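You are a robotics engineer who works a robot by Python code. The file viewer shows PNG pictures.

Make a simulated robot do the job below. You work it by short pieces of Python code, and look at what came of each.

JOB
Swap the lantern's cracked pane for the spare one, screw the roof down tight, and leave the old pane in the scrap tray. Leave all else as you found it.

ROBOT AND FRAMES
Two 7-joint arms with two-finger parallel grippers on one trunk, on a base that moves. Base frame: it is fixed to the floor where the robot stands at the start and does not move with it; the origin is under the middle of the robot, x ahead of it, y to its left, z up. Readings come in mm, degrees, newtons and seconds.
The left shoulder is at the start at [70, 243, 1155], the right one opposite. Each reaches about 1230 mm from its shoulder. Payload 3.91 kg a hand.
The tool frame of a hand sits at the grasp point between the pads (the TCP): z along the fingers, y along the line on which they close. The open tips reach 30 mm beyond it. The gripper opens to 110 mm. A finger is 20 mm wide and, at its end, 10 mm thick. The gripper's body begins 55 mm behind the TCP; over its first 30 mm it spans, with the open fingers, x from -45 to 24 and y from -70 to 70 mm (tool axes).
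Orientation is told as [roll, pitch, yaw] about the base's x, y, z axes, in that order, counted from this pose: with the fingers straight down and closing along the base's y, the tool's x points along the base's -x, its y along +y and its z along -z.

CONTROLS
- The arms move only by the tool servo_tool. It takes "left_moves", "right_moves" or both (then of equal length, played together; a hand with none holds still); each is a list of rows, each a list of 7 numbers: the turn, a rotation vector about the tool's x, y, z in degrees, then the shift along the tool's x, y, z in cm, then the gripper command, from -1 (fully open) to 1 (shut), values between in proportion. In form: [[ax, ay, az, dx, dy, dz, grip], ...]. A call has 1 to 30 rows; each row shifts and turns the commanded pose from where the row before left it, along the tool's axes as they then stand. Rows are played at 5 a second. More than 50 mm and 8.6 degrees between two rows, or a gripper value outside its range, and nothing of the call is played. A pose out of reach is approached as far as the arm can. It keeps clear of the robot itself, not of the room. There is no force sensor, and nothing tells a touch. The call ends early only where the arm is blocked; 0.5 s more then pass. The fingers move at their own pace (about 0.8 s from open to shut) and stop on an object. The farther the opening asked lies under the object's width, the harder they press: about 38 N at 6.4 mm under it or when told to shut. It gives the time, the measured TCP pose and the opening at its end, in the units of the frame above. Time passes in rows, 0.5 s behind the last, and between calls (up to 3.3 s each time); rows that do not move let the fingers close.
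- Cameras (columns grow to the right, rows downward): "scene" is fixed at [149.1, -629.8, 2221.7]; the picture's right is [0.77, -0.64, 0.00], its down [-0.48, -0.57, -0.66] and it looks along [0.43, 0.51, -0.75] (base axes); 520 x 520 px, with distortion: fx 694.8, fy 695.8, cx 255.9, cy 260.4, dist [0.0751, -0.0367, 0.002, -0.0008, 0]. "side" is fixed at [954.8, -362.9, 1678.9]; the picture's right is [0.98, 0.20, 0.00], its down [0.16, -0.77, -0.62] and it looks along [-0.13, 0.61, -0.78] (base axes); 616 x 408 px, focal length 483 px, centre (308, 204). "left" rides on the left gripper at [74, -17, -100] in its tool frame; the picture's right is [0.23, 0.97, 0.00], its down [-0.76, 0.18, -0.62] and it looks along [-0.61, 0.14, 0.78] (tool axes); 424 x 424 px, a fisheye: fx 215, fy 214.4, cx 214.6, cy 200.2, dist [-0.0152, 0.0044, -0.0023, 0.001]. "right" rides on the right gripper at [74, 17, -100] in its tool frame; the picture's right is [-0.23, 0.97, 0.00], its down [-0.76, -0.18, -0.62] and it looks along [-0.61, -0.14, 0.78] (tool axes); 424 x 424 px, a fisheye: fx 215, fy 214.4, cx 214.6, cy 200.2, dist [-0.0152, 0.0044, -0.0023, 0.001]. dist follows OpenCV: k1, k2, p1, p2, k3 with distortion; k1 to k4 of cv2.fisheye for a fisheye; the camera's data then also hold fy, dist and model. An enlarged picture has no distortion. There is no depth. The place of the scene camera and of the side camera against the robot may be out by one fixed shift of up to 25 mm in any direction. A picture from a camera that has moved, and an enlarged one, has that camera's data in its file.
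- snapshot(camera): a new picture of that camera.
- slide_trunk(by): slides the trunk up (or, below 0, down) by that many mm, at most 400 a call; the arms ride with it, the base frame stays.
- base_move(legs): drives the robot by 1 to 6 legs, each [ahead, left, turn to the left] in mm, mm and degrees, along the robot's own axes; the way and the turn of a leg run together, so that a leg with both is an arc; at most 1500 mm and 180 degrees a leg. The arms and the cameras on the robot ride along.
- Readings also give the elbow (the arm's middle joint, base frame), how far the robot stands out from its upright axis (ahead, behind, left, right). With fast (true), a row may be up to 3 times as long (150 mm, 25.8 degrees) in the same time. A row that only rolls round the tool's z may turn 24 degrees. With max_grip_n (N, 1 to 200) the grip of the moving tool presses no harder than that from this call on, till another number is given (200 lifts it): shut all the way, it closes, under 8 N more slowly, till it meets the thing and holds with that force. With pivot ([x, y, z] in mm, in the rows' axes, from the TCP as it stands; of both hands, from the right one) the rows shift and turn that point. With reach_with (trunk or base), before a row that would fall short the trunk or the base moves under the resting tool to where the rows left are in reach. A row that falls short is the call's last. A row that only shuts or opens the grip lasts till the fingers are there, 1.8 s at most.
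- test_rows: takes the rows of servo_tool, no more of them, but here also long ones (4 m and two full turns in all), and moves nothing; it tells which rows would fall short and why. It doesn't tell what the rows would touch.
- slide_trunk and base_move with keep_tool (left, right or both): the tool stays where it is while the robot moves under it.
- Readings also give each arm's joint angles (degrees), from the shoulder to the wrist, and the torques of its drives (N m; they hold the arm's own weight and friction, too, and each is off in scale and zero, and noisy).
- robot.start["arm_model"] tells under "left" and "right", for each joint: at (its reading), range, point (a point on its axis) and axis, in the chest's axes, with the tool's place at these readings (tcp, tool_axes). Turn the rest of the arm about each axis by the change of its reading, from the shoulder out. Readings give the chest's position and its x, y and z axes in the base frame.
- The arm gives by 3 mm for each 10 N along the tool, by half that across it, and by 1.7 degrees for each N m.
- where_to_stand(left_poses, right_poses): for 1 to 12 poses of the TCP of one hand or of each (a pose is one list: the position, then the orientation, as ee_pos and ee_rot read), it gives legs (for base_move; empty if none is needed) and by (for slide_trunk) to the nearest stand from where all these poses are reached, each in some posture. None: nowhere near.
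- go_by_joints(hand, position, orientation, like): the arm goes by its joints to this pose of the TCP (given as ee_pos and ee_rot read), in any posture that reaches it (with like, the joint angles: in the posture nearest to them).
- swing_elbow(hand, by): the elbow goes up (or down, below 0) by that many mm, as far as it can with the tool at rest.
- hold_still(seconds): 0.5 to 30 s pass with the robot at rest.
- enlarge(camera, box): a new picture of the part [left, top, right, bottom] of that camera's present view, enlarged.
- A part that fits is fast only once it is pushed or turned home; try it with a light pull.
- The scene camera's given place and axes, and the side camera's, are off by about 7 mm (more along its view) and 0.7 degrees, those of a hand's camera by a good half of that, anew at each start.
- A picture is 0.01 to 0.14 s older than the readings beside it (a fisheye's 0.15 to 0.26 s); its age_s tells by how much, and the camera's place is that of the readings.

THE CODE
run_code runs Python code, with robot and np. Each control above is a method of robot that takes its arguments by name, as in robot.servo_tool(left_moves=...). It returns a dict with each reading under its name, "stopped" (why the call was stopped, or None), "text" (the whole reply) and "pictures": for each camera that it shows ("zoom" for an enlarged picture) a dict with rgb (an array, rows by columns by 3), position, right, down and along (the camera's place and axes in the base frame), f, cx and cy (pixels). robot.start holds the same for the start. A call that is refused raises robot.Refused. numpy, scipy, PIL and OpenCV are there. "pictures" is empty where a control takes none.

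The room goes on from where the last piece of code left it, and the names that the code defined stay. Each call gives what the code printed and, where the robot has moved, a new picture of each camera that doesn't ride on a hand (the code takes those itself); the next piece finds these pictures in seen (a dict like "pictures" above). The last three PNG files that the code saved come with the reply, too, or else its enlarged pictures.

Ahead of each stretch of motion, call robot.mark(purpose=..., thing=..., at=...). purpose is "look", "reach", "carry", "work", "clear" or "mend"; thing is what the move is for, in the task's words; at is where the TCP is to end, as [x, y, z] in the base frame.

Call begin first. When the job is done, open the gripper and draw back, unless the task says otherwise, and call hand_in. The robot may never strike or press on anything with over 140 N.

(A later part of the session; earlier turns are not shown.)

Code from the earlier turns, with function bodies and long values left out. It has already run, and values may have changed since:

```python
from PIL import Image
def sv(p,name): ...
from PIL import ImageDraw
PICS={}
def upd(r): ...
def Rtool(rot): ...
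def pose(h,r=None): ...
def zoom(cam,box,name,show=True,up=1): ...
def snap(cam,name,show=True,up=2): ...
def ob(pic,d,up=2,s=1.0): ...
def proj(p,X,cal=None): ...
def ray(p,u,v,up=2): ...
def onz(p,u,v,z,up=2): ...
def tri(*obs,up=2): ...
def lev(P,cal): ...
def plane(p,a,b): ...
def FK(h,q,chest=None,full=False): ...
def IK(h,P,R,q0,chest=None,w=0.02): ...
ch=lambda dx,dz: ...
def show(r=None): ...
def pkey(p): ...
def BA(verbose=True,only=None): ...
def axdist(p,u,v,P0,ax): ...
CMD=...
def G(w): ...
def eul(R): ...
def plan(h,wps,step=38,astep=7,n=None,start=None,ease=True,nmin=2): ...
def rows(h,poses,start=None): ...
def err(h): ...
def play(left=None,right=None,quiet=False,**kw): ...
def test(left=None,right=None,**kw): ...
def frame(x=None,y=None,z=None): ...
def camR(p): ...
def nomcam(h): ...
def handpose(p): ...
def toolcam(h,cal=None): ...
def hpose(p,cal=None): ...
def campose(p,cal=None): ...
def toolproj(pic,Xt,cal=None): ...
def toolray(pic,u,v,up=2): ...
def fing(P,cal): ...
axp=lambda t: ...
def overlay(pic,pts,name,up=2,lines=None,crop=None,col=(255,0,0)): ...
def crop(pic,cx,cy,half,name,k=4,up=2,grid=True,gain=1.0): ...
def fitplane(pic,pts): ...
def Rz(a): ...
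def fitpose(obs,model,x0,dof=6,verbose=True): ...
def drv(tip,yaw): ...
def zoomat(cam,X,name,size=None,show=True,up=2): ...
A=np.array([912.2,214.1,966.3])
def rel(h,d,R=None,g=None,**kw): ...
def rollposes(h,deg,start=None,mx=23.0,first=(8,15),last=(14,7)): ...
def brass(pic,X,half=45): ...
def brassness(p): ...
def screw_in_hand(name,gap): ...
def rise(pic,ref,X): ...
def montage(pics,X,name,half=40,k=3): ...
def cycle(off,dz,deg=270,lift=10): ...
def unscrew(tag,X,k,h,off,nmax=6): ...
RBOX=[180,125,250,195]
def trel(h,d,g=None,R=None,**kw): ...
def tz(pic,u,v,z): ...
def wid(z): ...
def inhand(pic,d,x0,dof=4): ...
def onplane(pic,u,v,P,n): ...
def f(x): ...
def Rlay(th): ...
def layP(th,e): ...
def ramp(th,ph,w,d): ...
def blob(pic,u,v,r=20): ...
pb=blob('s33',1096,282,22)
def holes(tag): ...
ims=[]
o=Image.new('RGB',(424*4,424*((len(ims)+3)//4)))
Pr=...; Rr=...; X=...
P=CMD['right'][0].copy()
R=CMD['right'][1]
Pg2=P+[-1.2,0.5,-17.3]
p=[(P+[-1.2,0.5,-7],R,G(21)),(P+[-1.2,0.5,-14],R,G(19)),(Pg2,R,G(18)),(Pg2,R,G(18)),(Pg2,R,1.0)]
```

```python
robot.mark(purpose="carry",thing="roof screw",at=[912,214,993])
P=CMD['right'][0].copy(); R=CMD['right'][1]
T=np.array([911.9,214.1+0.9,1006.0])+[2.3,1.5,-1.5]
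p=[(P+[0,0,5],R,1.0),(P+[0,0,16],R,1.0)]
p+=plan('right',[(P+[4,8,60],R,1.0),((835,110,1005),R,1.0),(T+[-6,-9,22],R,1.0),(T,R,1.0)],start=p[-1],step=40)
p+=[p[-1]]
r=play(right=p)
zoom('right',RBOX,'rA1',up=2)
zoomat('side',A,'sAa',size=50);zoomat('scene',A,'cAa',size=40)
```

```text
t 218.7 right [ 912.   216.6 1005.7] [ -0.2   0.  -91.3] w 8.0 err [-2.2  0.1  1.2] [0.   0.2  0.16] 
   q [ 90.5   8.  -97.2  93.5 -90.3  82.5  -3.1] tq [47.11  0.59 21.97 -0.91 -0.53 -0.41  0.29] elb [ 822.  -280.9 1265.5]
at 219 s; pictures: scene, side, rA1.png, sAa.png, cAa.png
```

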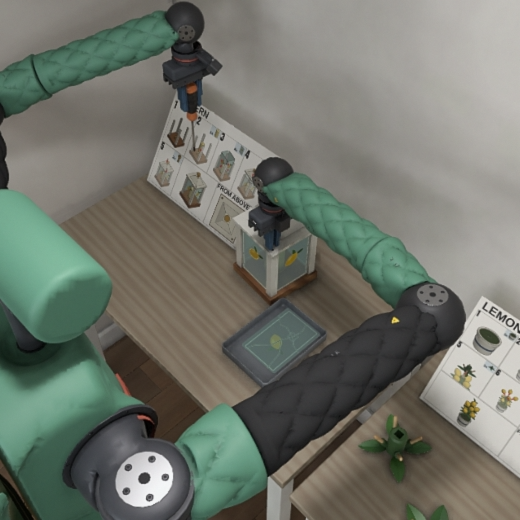

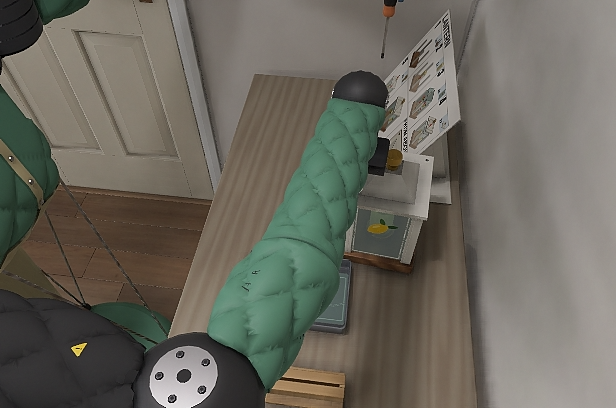

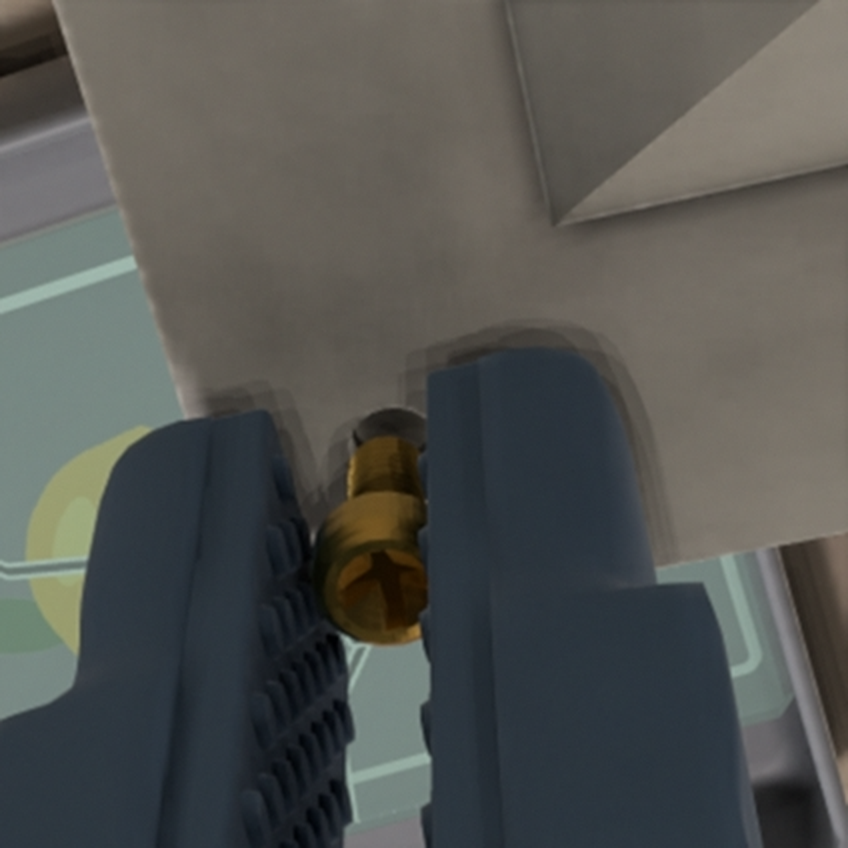

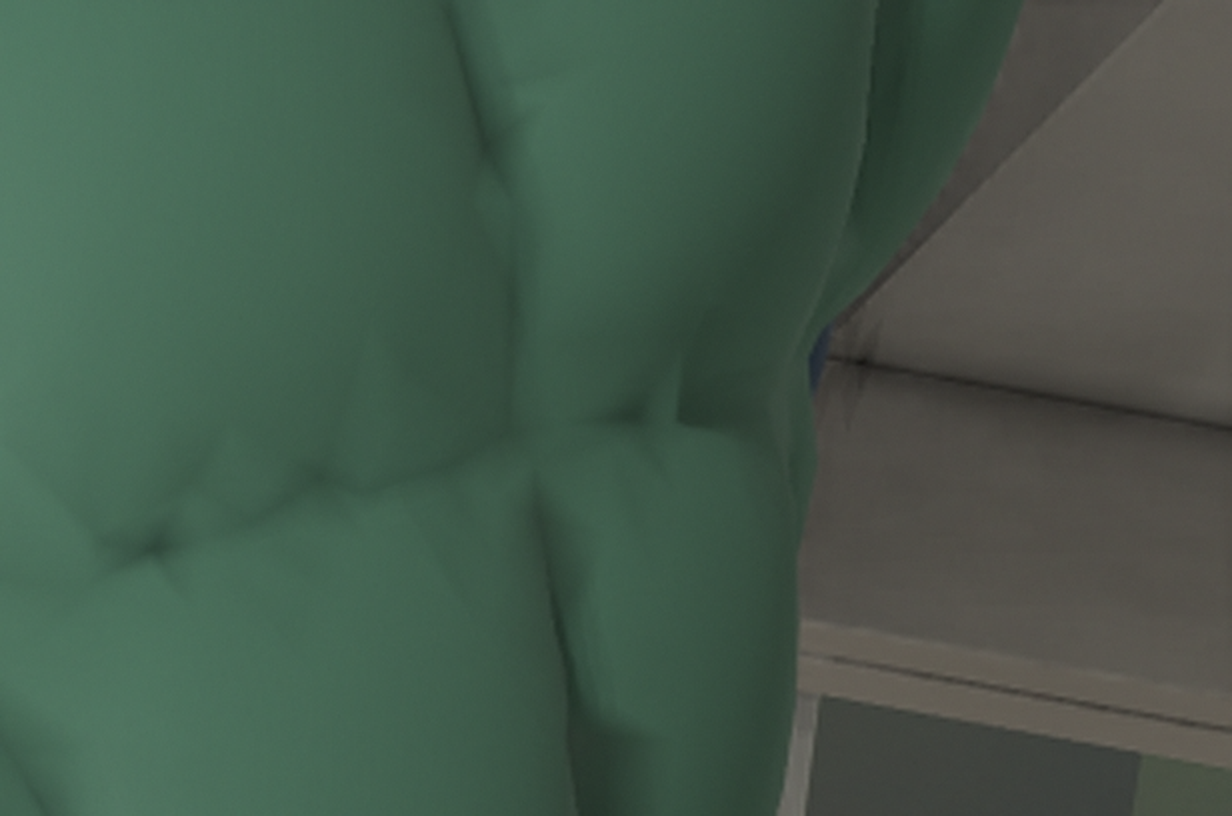

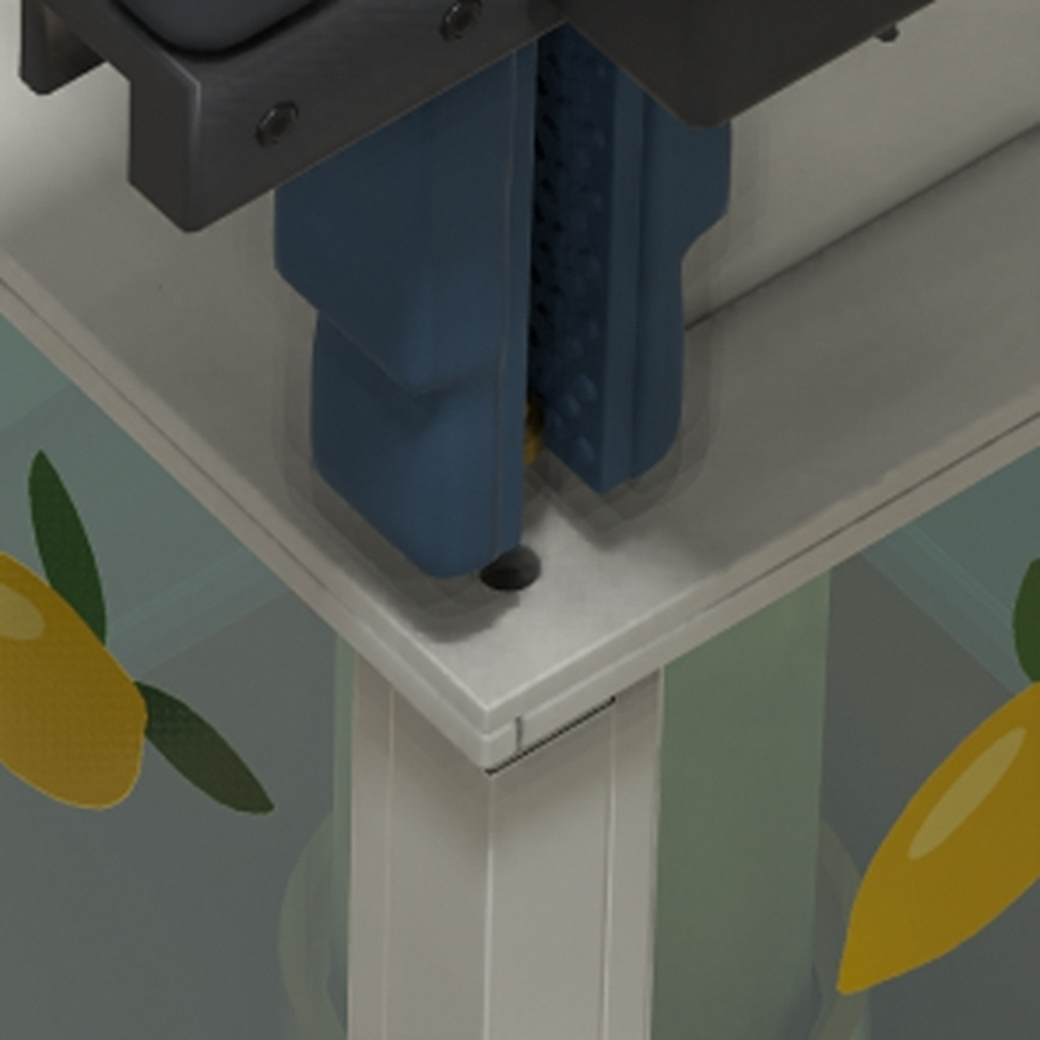

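```python
crop('rA1',388,470,90,'m',k=5,gain=1.6)
crop('r22',380,450,90,'m2',k=5,gain=1.3)
print(hpose('rA1')[0])
```

```text
[ 912.17  215.63 1005.02]
at 219 s; pictures: m.png, m2.png
```

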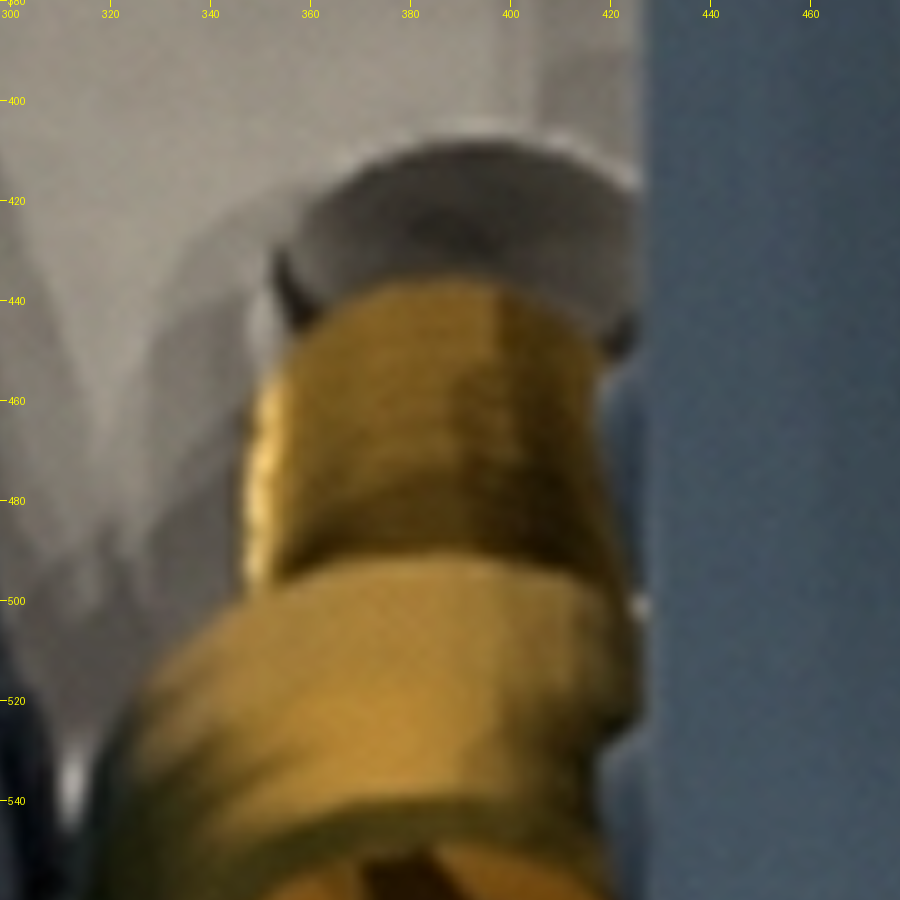

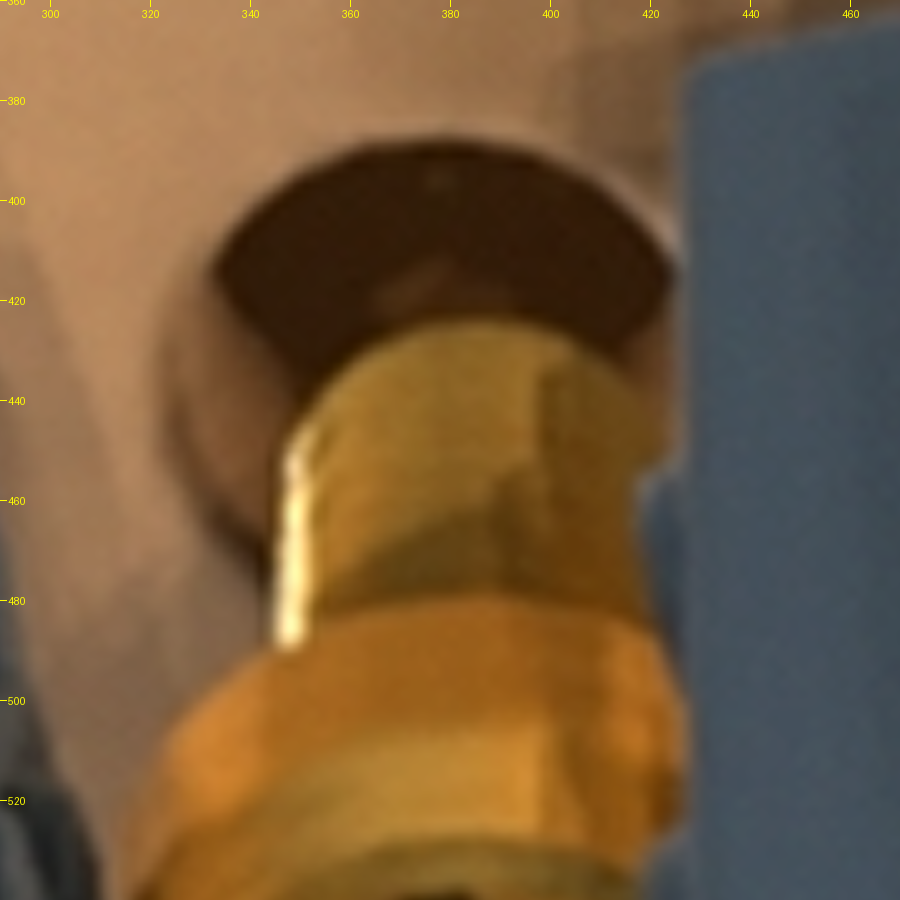

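```python
def cam_t(pic): return toolray(pic,400,400)[0]
def centre(pic,u,v,z,r):
    X=tz(pic,u,v,z); C=cam_t(pic); d=(C-X)[:2]; d/=np.linalg.norm(d); return X[:2]-r*d
zh=1005.3-961.9
print('hole left',tz('rA1',352.5,440,zh),'near',tz('rA1',393,407.5,zh))
for z in (38.0,38.7,39.3): print(z,centre('rA1',387,435.5,z,2.45),'head',tz('rA1',384,592,z-14.8))
for R_ in (2.75,3.0): print('hole',R_,centre('rA1',393,407.5,zh,R_))
print('r22',centre('r22',385.5,424,39.3,2.45))
# hole diameter in the side picture
print(np.linalg.norm(onz('sX4',168.5,449,961.9)-onz('sX4',200,449,961.9)))
# pyramid corner + roof edges in r19, r20 and now
o=Image.new('RGB',(848*2,848))
for i,k in enumerate(('r19','r20')):
    o.paste(crop(k,424,424,424,None,k=1,gain=1.4),(848*i,0))
o.save('m.png')
crop('sX4',184,449,40,'m2',k=8)
```

```text
hole left [-0.16 -2.45 43.4 ] near [ 1.53  0.7  43.4 ]
38.0 [ 0.01 -0.06] head [-0.06 -0.13 23.2 ]
38.7 [-0.34 -0.15] head [-0.47 -0.24 23.9 ]
39.3 [-0.65 -0.23] head [-0.83 -0.33 24.5 ]
hole 2.75 [-1.14  0.04]
hole 3.0 [-1.38 -0.02]
r22 [ 0.17 -0.13]
6.440944684543494
at 219 s; pictures: m.png, m2.png
```

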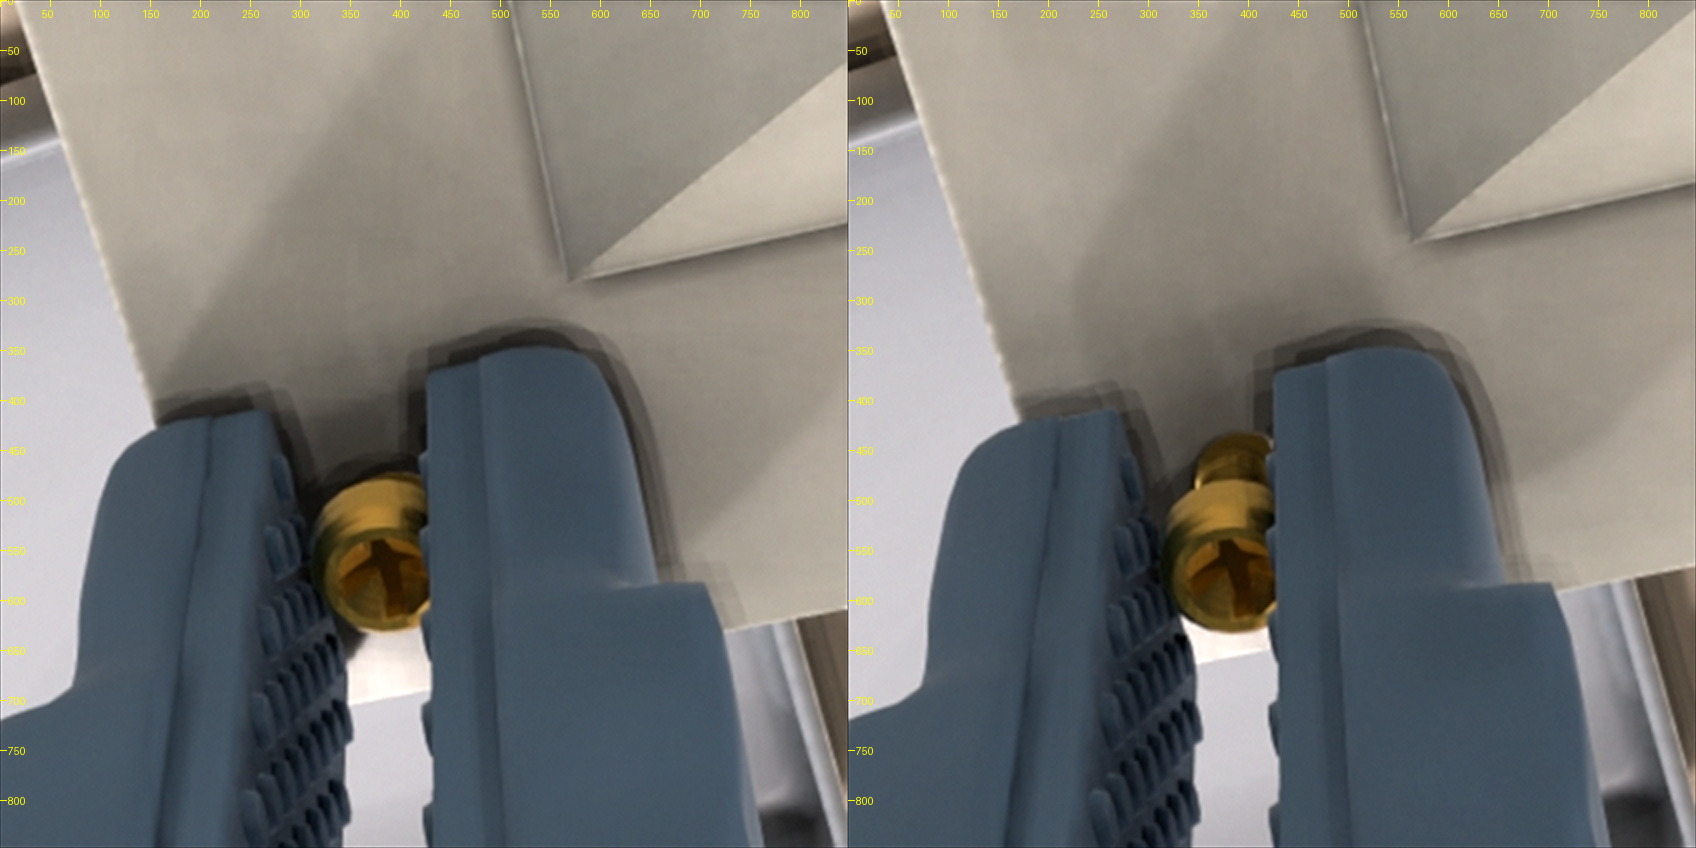

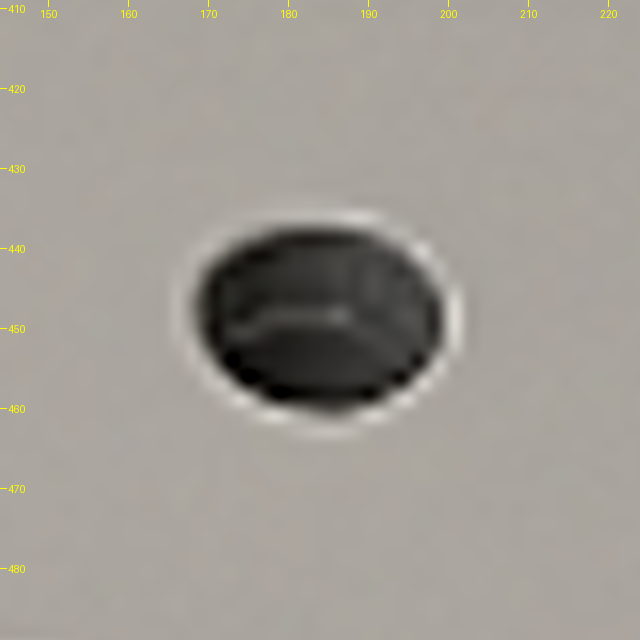

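```python
P=CMD['right'][0].copy(); R=CMD['right'][1]
d=np.array([0.05,-1.1,0])
r=play(right=[(P+d+[0,0,-2],R,1.0),(P+d+[0,0,-3.5],R,1.0),(P+d+[0,0,-3.5],R,1.0)])
zoom('right',RBOX,'rA2',show=False); crop('rA2',388,470,90,'m',k=5,gain=1.6)
```

```text
t 219.3 right [ 911.9  214.7 1001.7] [ -0.2   0.  -91.3] w 8.0 err [-2.35 -0.7   0.7 ] [0.   0.2  0.16] 
   q [ 90.3   8.1 -97.4  93.6 -90.5  82.4  -3.2] tq [47.07  0.43 21.52 -1.35 -0.21 -0.46  0.19] elb [ 825.1 -281.7 1265.4]
at 219 s; pictures: scene, side, m.png
```

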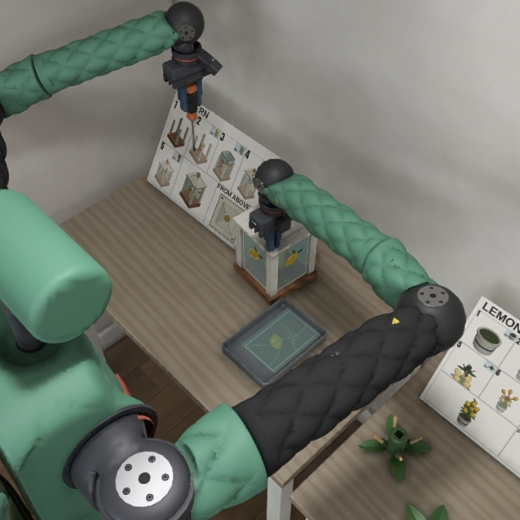

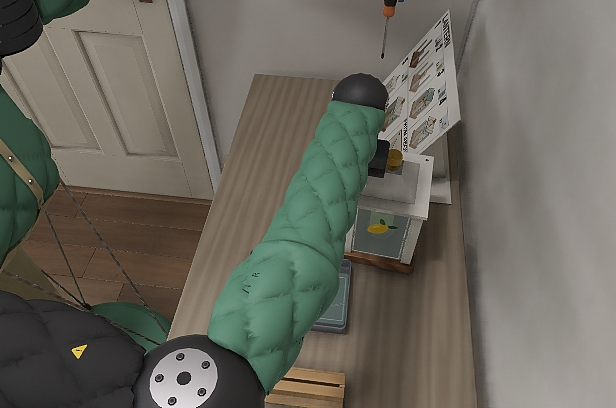

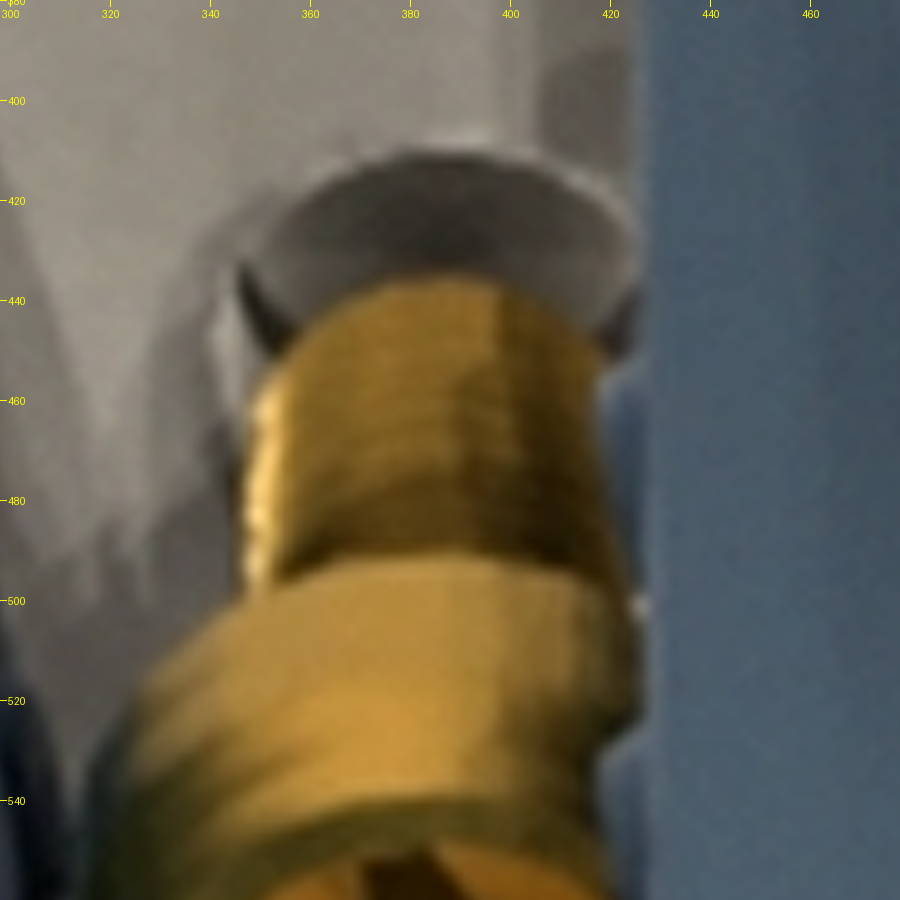

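```python
print(hpose('rA2')[0])
for zh in (39.4,39.9):
    print(zh,'left',tz('rA2',345,440,zh),'near',tz('rA2',387.5,410,zh),'centre',centre('rA2',387.5,410,zh,2.9))
crop('rA2',424,424,424,'m',k=1,gain=1.4)
```

```text
[ 912.51  214.   1001.41]
39.4 left [ 1.98 -2.33 39.4 ] near [ 3.42  0.82 39.4 ] centre [0.61 0.1 ]
39.9 left [ 1.73 -2.41 39.9 ] near [ 3.17  0.75 39.9 ] centre [0.36 0.04]
at 219 s; pictures: m.png
```

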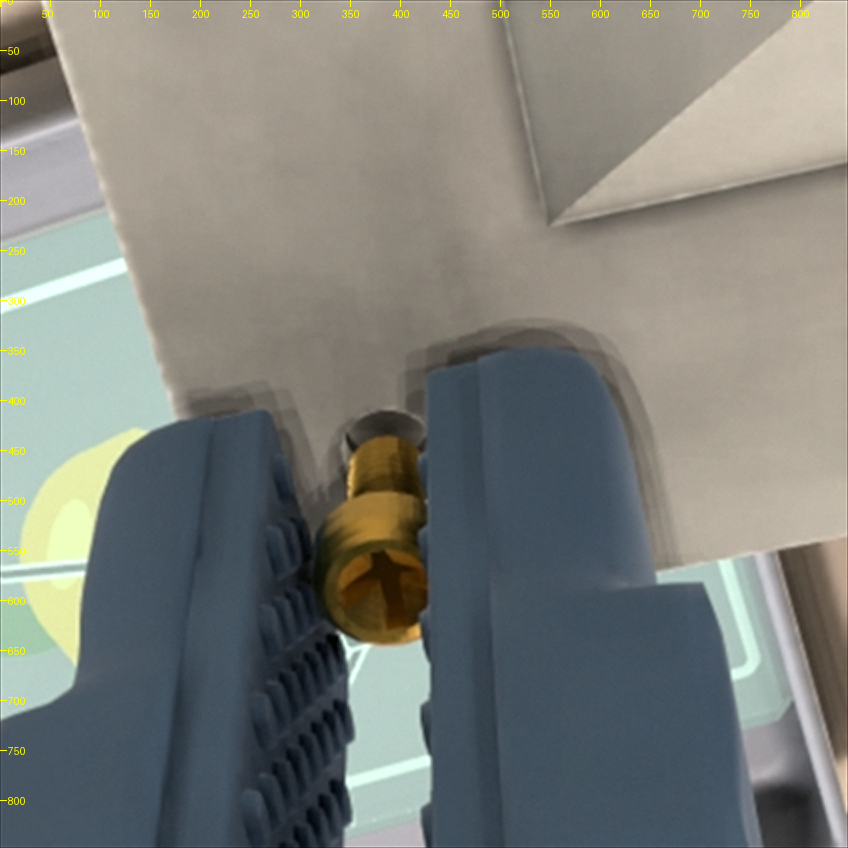

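```python
P=CMD['right'][0].copy(); R=CMD['right'][1]
d=np.array([0.1,0.65,0])
r=play(right=[(P+d,R,1.0),(P+d+[0,0,-1.2],R,1.0),(P+d+[0,0,-3.0],R,1.0),(P+d+[0,0,-3.0],R,1.0)])
zoom('right',RBOX,'rA3',show=False); crop('rA3',388,470,90,'m',k=5,gain=1.6);crop('rA3',424,424,424,'m2',k=1,gain=1.4)
```

```text
t 220.3 right [911.7 215.2 998.9] [ -0.2   0.  -91.3] w 8.0 err [-2.65 -0.85  0.9 ] [0.   0.2  0.16] 
   q [ 90.1   8.  -97.5  93.4 -90.7  82.2  -3.2] tq [46.96  0.69 23.26 -1.53 -0.45 -0.55  0.17] elb [ 823.6 -282.6 1262.7]
at 220 s; pictures: scene, side, m.png, m2.png
```

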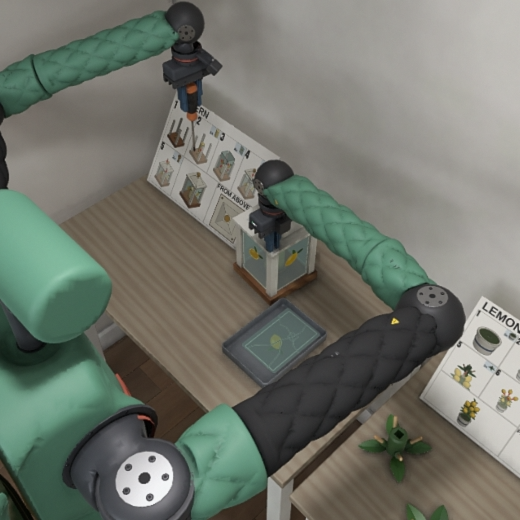

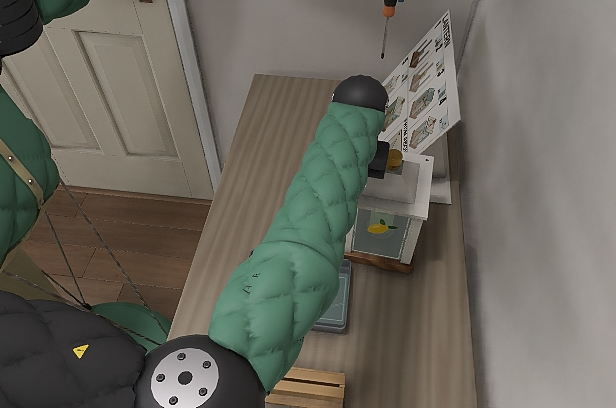

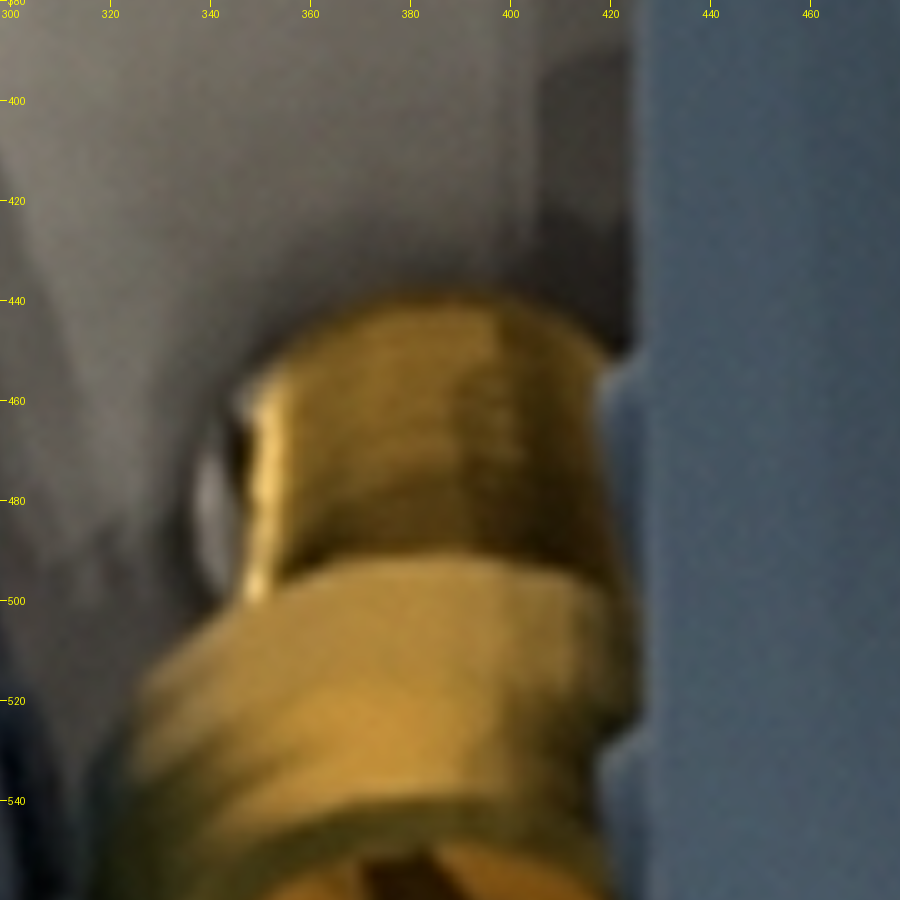

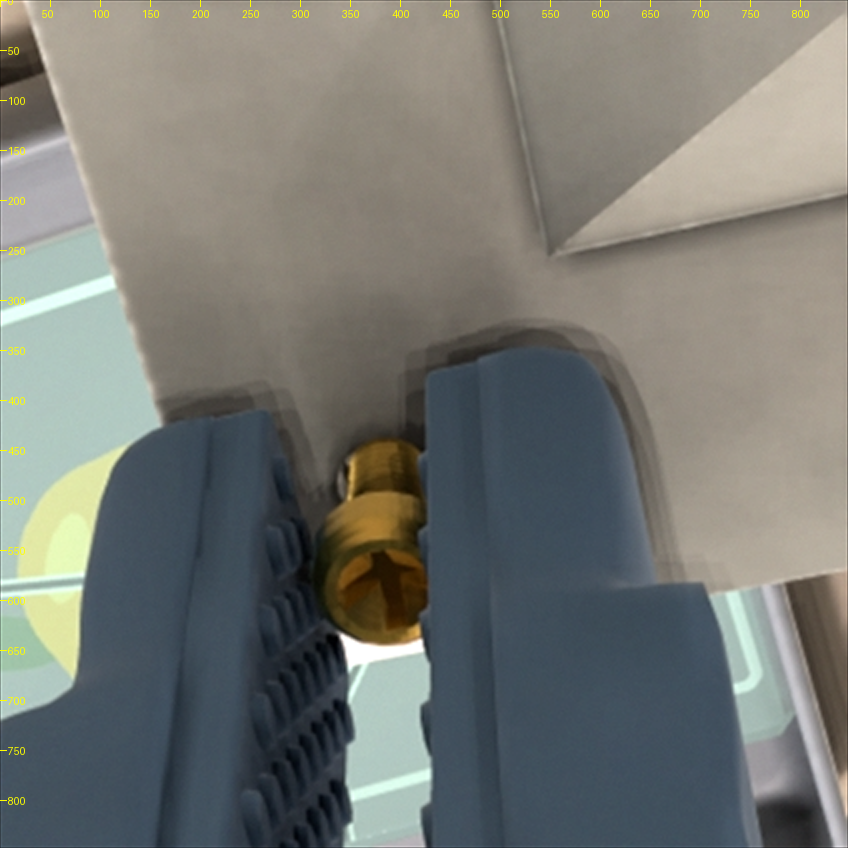

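```python
P=CMD['right'][0].copy(); R=CMD['right'][1]
r=play(right=[(P+[0,0,-1.8],R,1.0),(P+[0,0,-3.8],R,1.0),(P+[0,0,-5.4],R,1.0),(P+[0,0,-5.4],R,1.0)])
zoom('right',RBOX,'rA4',show=False); crop('rA4',424,424,424,'m2',k=1,gain=1.4)
zoomat('scene',A,'cAb',size=40)
```

```text
t 221.2 right [911.5 214.5 993.4] [ -0.2   0.  -91.3] w 8.0 err [-2.85 -1.55  0.8 ] [0.   0.2  0.16] 
   q [ 89.9   8.  -97.7  93.4 -91.   82.   -3.1] tq [47.03 -2.39 21.45 -1.67 -0.19 -0.63  0.24] elb [ 827.  -281.1 1258.7]
at 221 s; pictures: scene, side, m2.png, cAb.png
```

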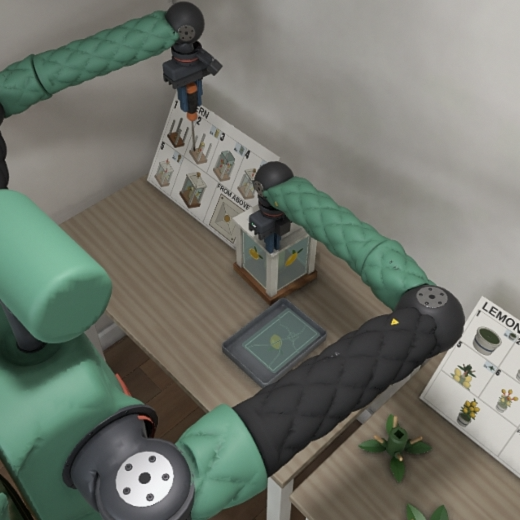

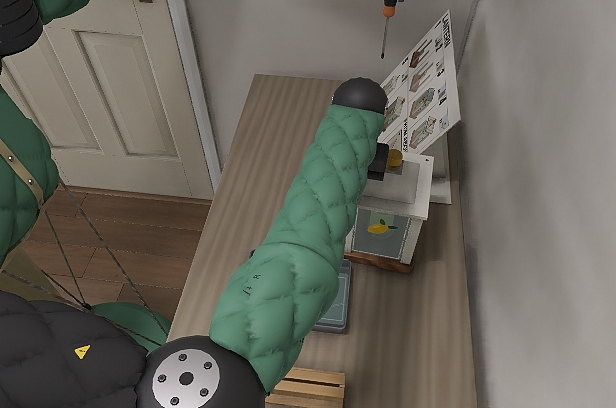

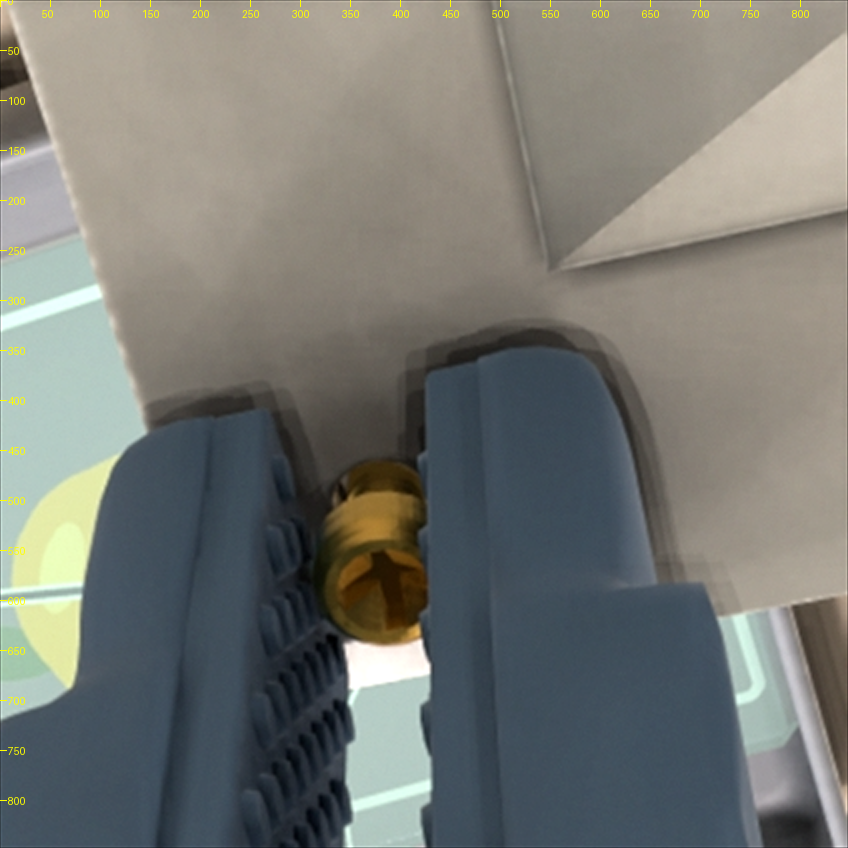

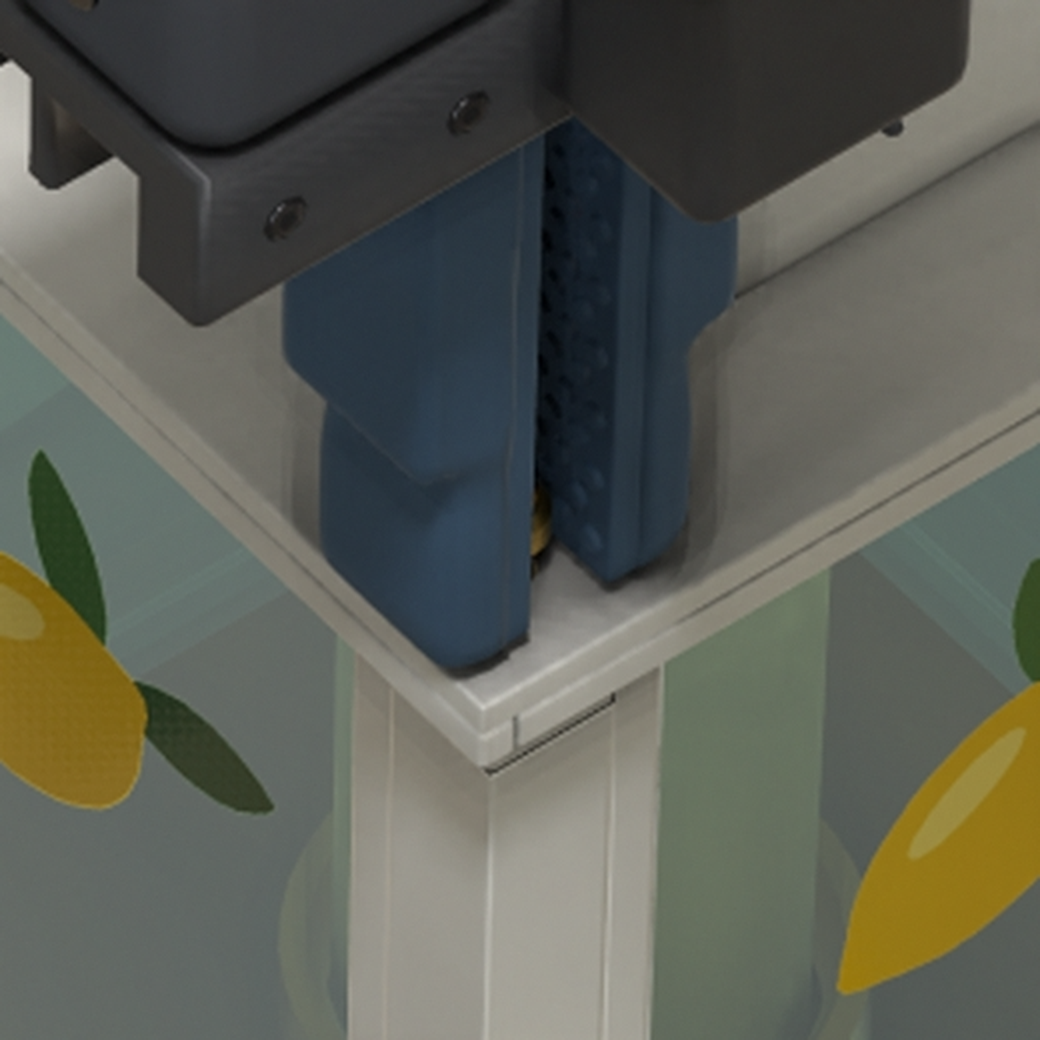

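```python
for k,uv,c in (('rA2',(387.5,410),(551,224)),('rA3',(384,440),(551,255)),('rA4',(379,459),(549,270)),('r19',(400,472),(571,281)),('r20',(393,432),(566,241))):
    Pr,Rr=hpose(k); z=Pr[2]-961.9
    print(k,Pr,'hole',centre(k,*uv,z,2.9),'corner',tz(k,*c,z),onz(k,*c,961.9))
o=Image.new('RGB',(1440,720))
o.paste(crop('rA4',385,530,90,None,k=4,gain=1.8),(0,0)); o.paste(crop('r19',385,530,90,None,k=4,gain=1.8),(720,0)); o.save('m.png')
zoom('side',[345,150,448,238],'sX5',up=2); q2=blob('sX5',901,95,20); print(onz('sX5',*q2,961.9)-onz('s33',*pb,958))
```

```text
rA2 [ 912.51  214.   1001.41] hole [0.55 0.09] corner [13.15 13.34 39.51] [926.   226.85 961.9 ]
rA3 [912.77 214.37 998.3 ] hole [ 0.13 -0.23] corner [12.57 13.08 36.4 ] [926.02 226.64 961.9 ]
rA4 [912.38 213.96 993.59] hole [ 1.36 -0.22] corner [13.78 12.98 31.69] [925.53 227.45 961.9 ]
r19 [912.93 214.15 993.52] hole [0.22 0.88] corner [12.85 14.09 31.62] [927.22 226.56 961.9 ]
r20 [912.53 213.18 996.14] hole [1.63 0.75] corner [14.17 14.19 34.24] [926.94 226.91 961.9 ]
[ 0.18 -0.1   3.9 ]
at 221 s; pictures: m.png, sX5.png
```

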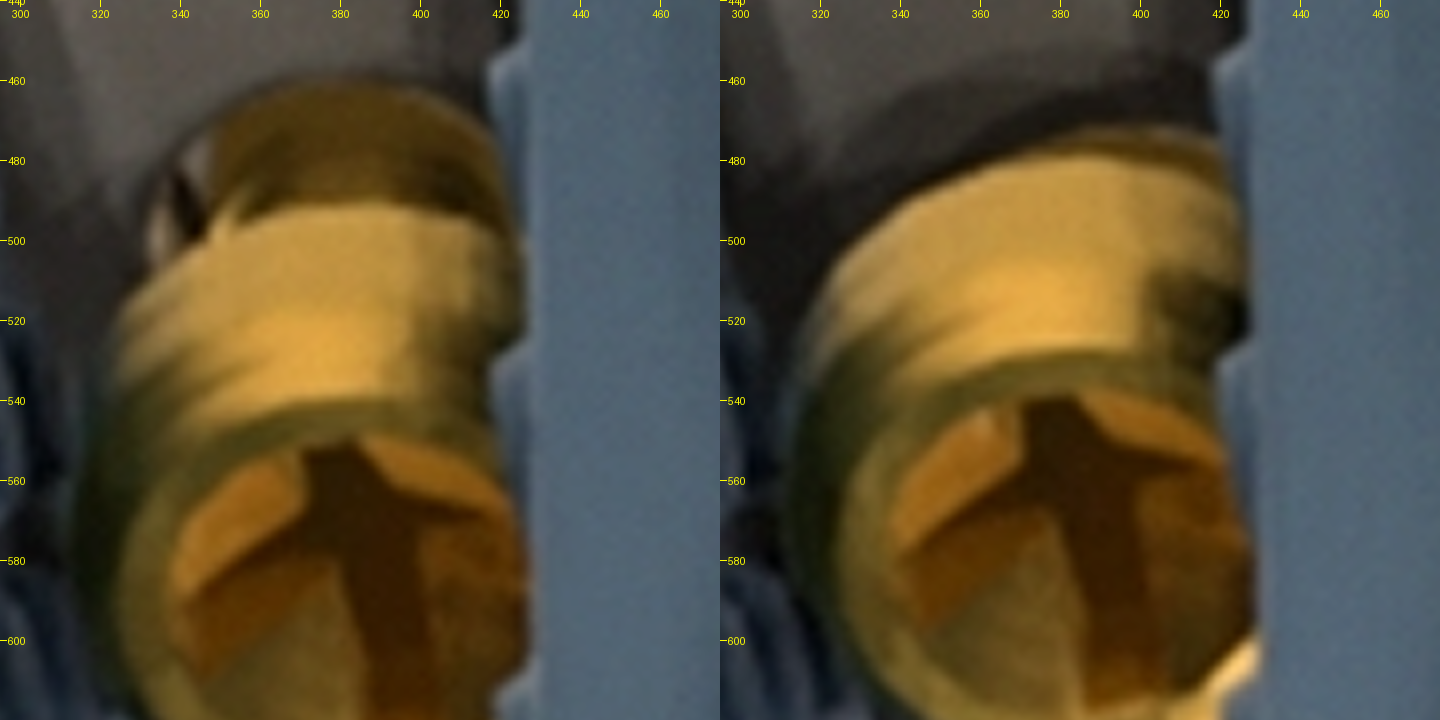

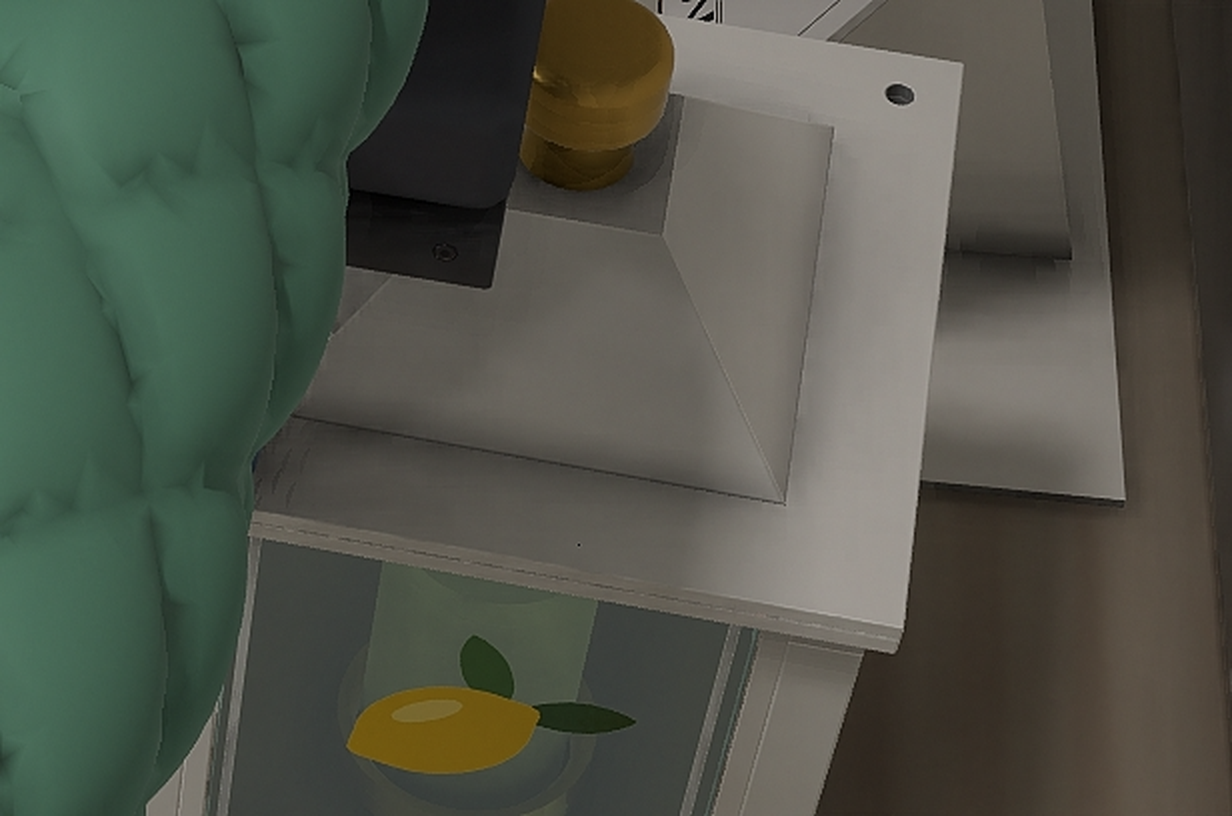

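```python
P=CMD['right'][0].copy(); R=CMD['right'][1]
robot.mark(purpose="clear",thing="roof screw",at=[912,214,1010])
P1=P+[0,0.4,-0.5]
r=play(right=[(P1,R,1.0),(P1,R,G(18)),(P1+[0,0,5],R,G(20)),(P1+[0,0,15],R,G(22)),(P1+[0,0,15],R,G(22))])
zoom('right',RBOX,'rA5',show=False)
o=Image.new('RGB',(848*2,848))
for i,k in enumerate(('rA5','r18')):
    o.paste(crop(k,424,424,424,None,k=1,gain=1.4),(848*i,0))
o.save('m.png'); print(hpose('rA5')[0],hpose('r18')[0])
```

```text
t 222.7 right [ 911.2  215.9 1009.4] [ -0.3  -0.2 -91.3] w 22.1 err [-3.15 -0.55  2.3 ] [-0.19  0.3   0.16] 
   q [ 90.7   8.  -97.   93.4 -90.   82.9  -3.3] tq [45.89 -0.17 22.17 -1.66 -0.33 -0.37  0.11] elb [ 824.9 -281.  1265.3]
[ 913.    215.27 1009.07] [ 913.55  212.77 1007.69]
at 223 s; pictures: scene, side, m.png
```

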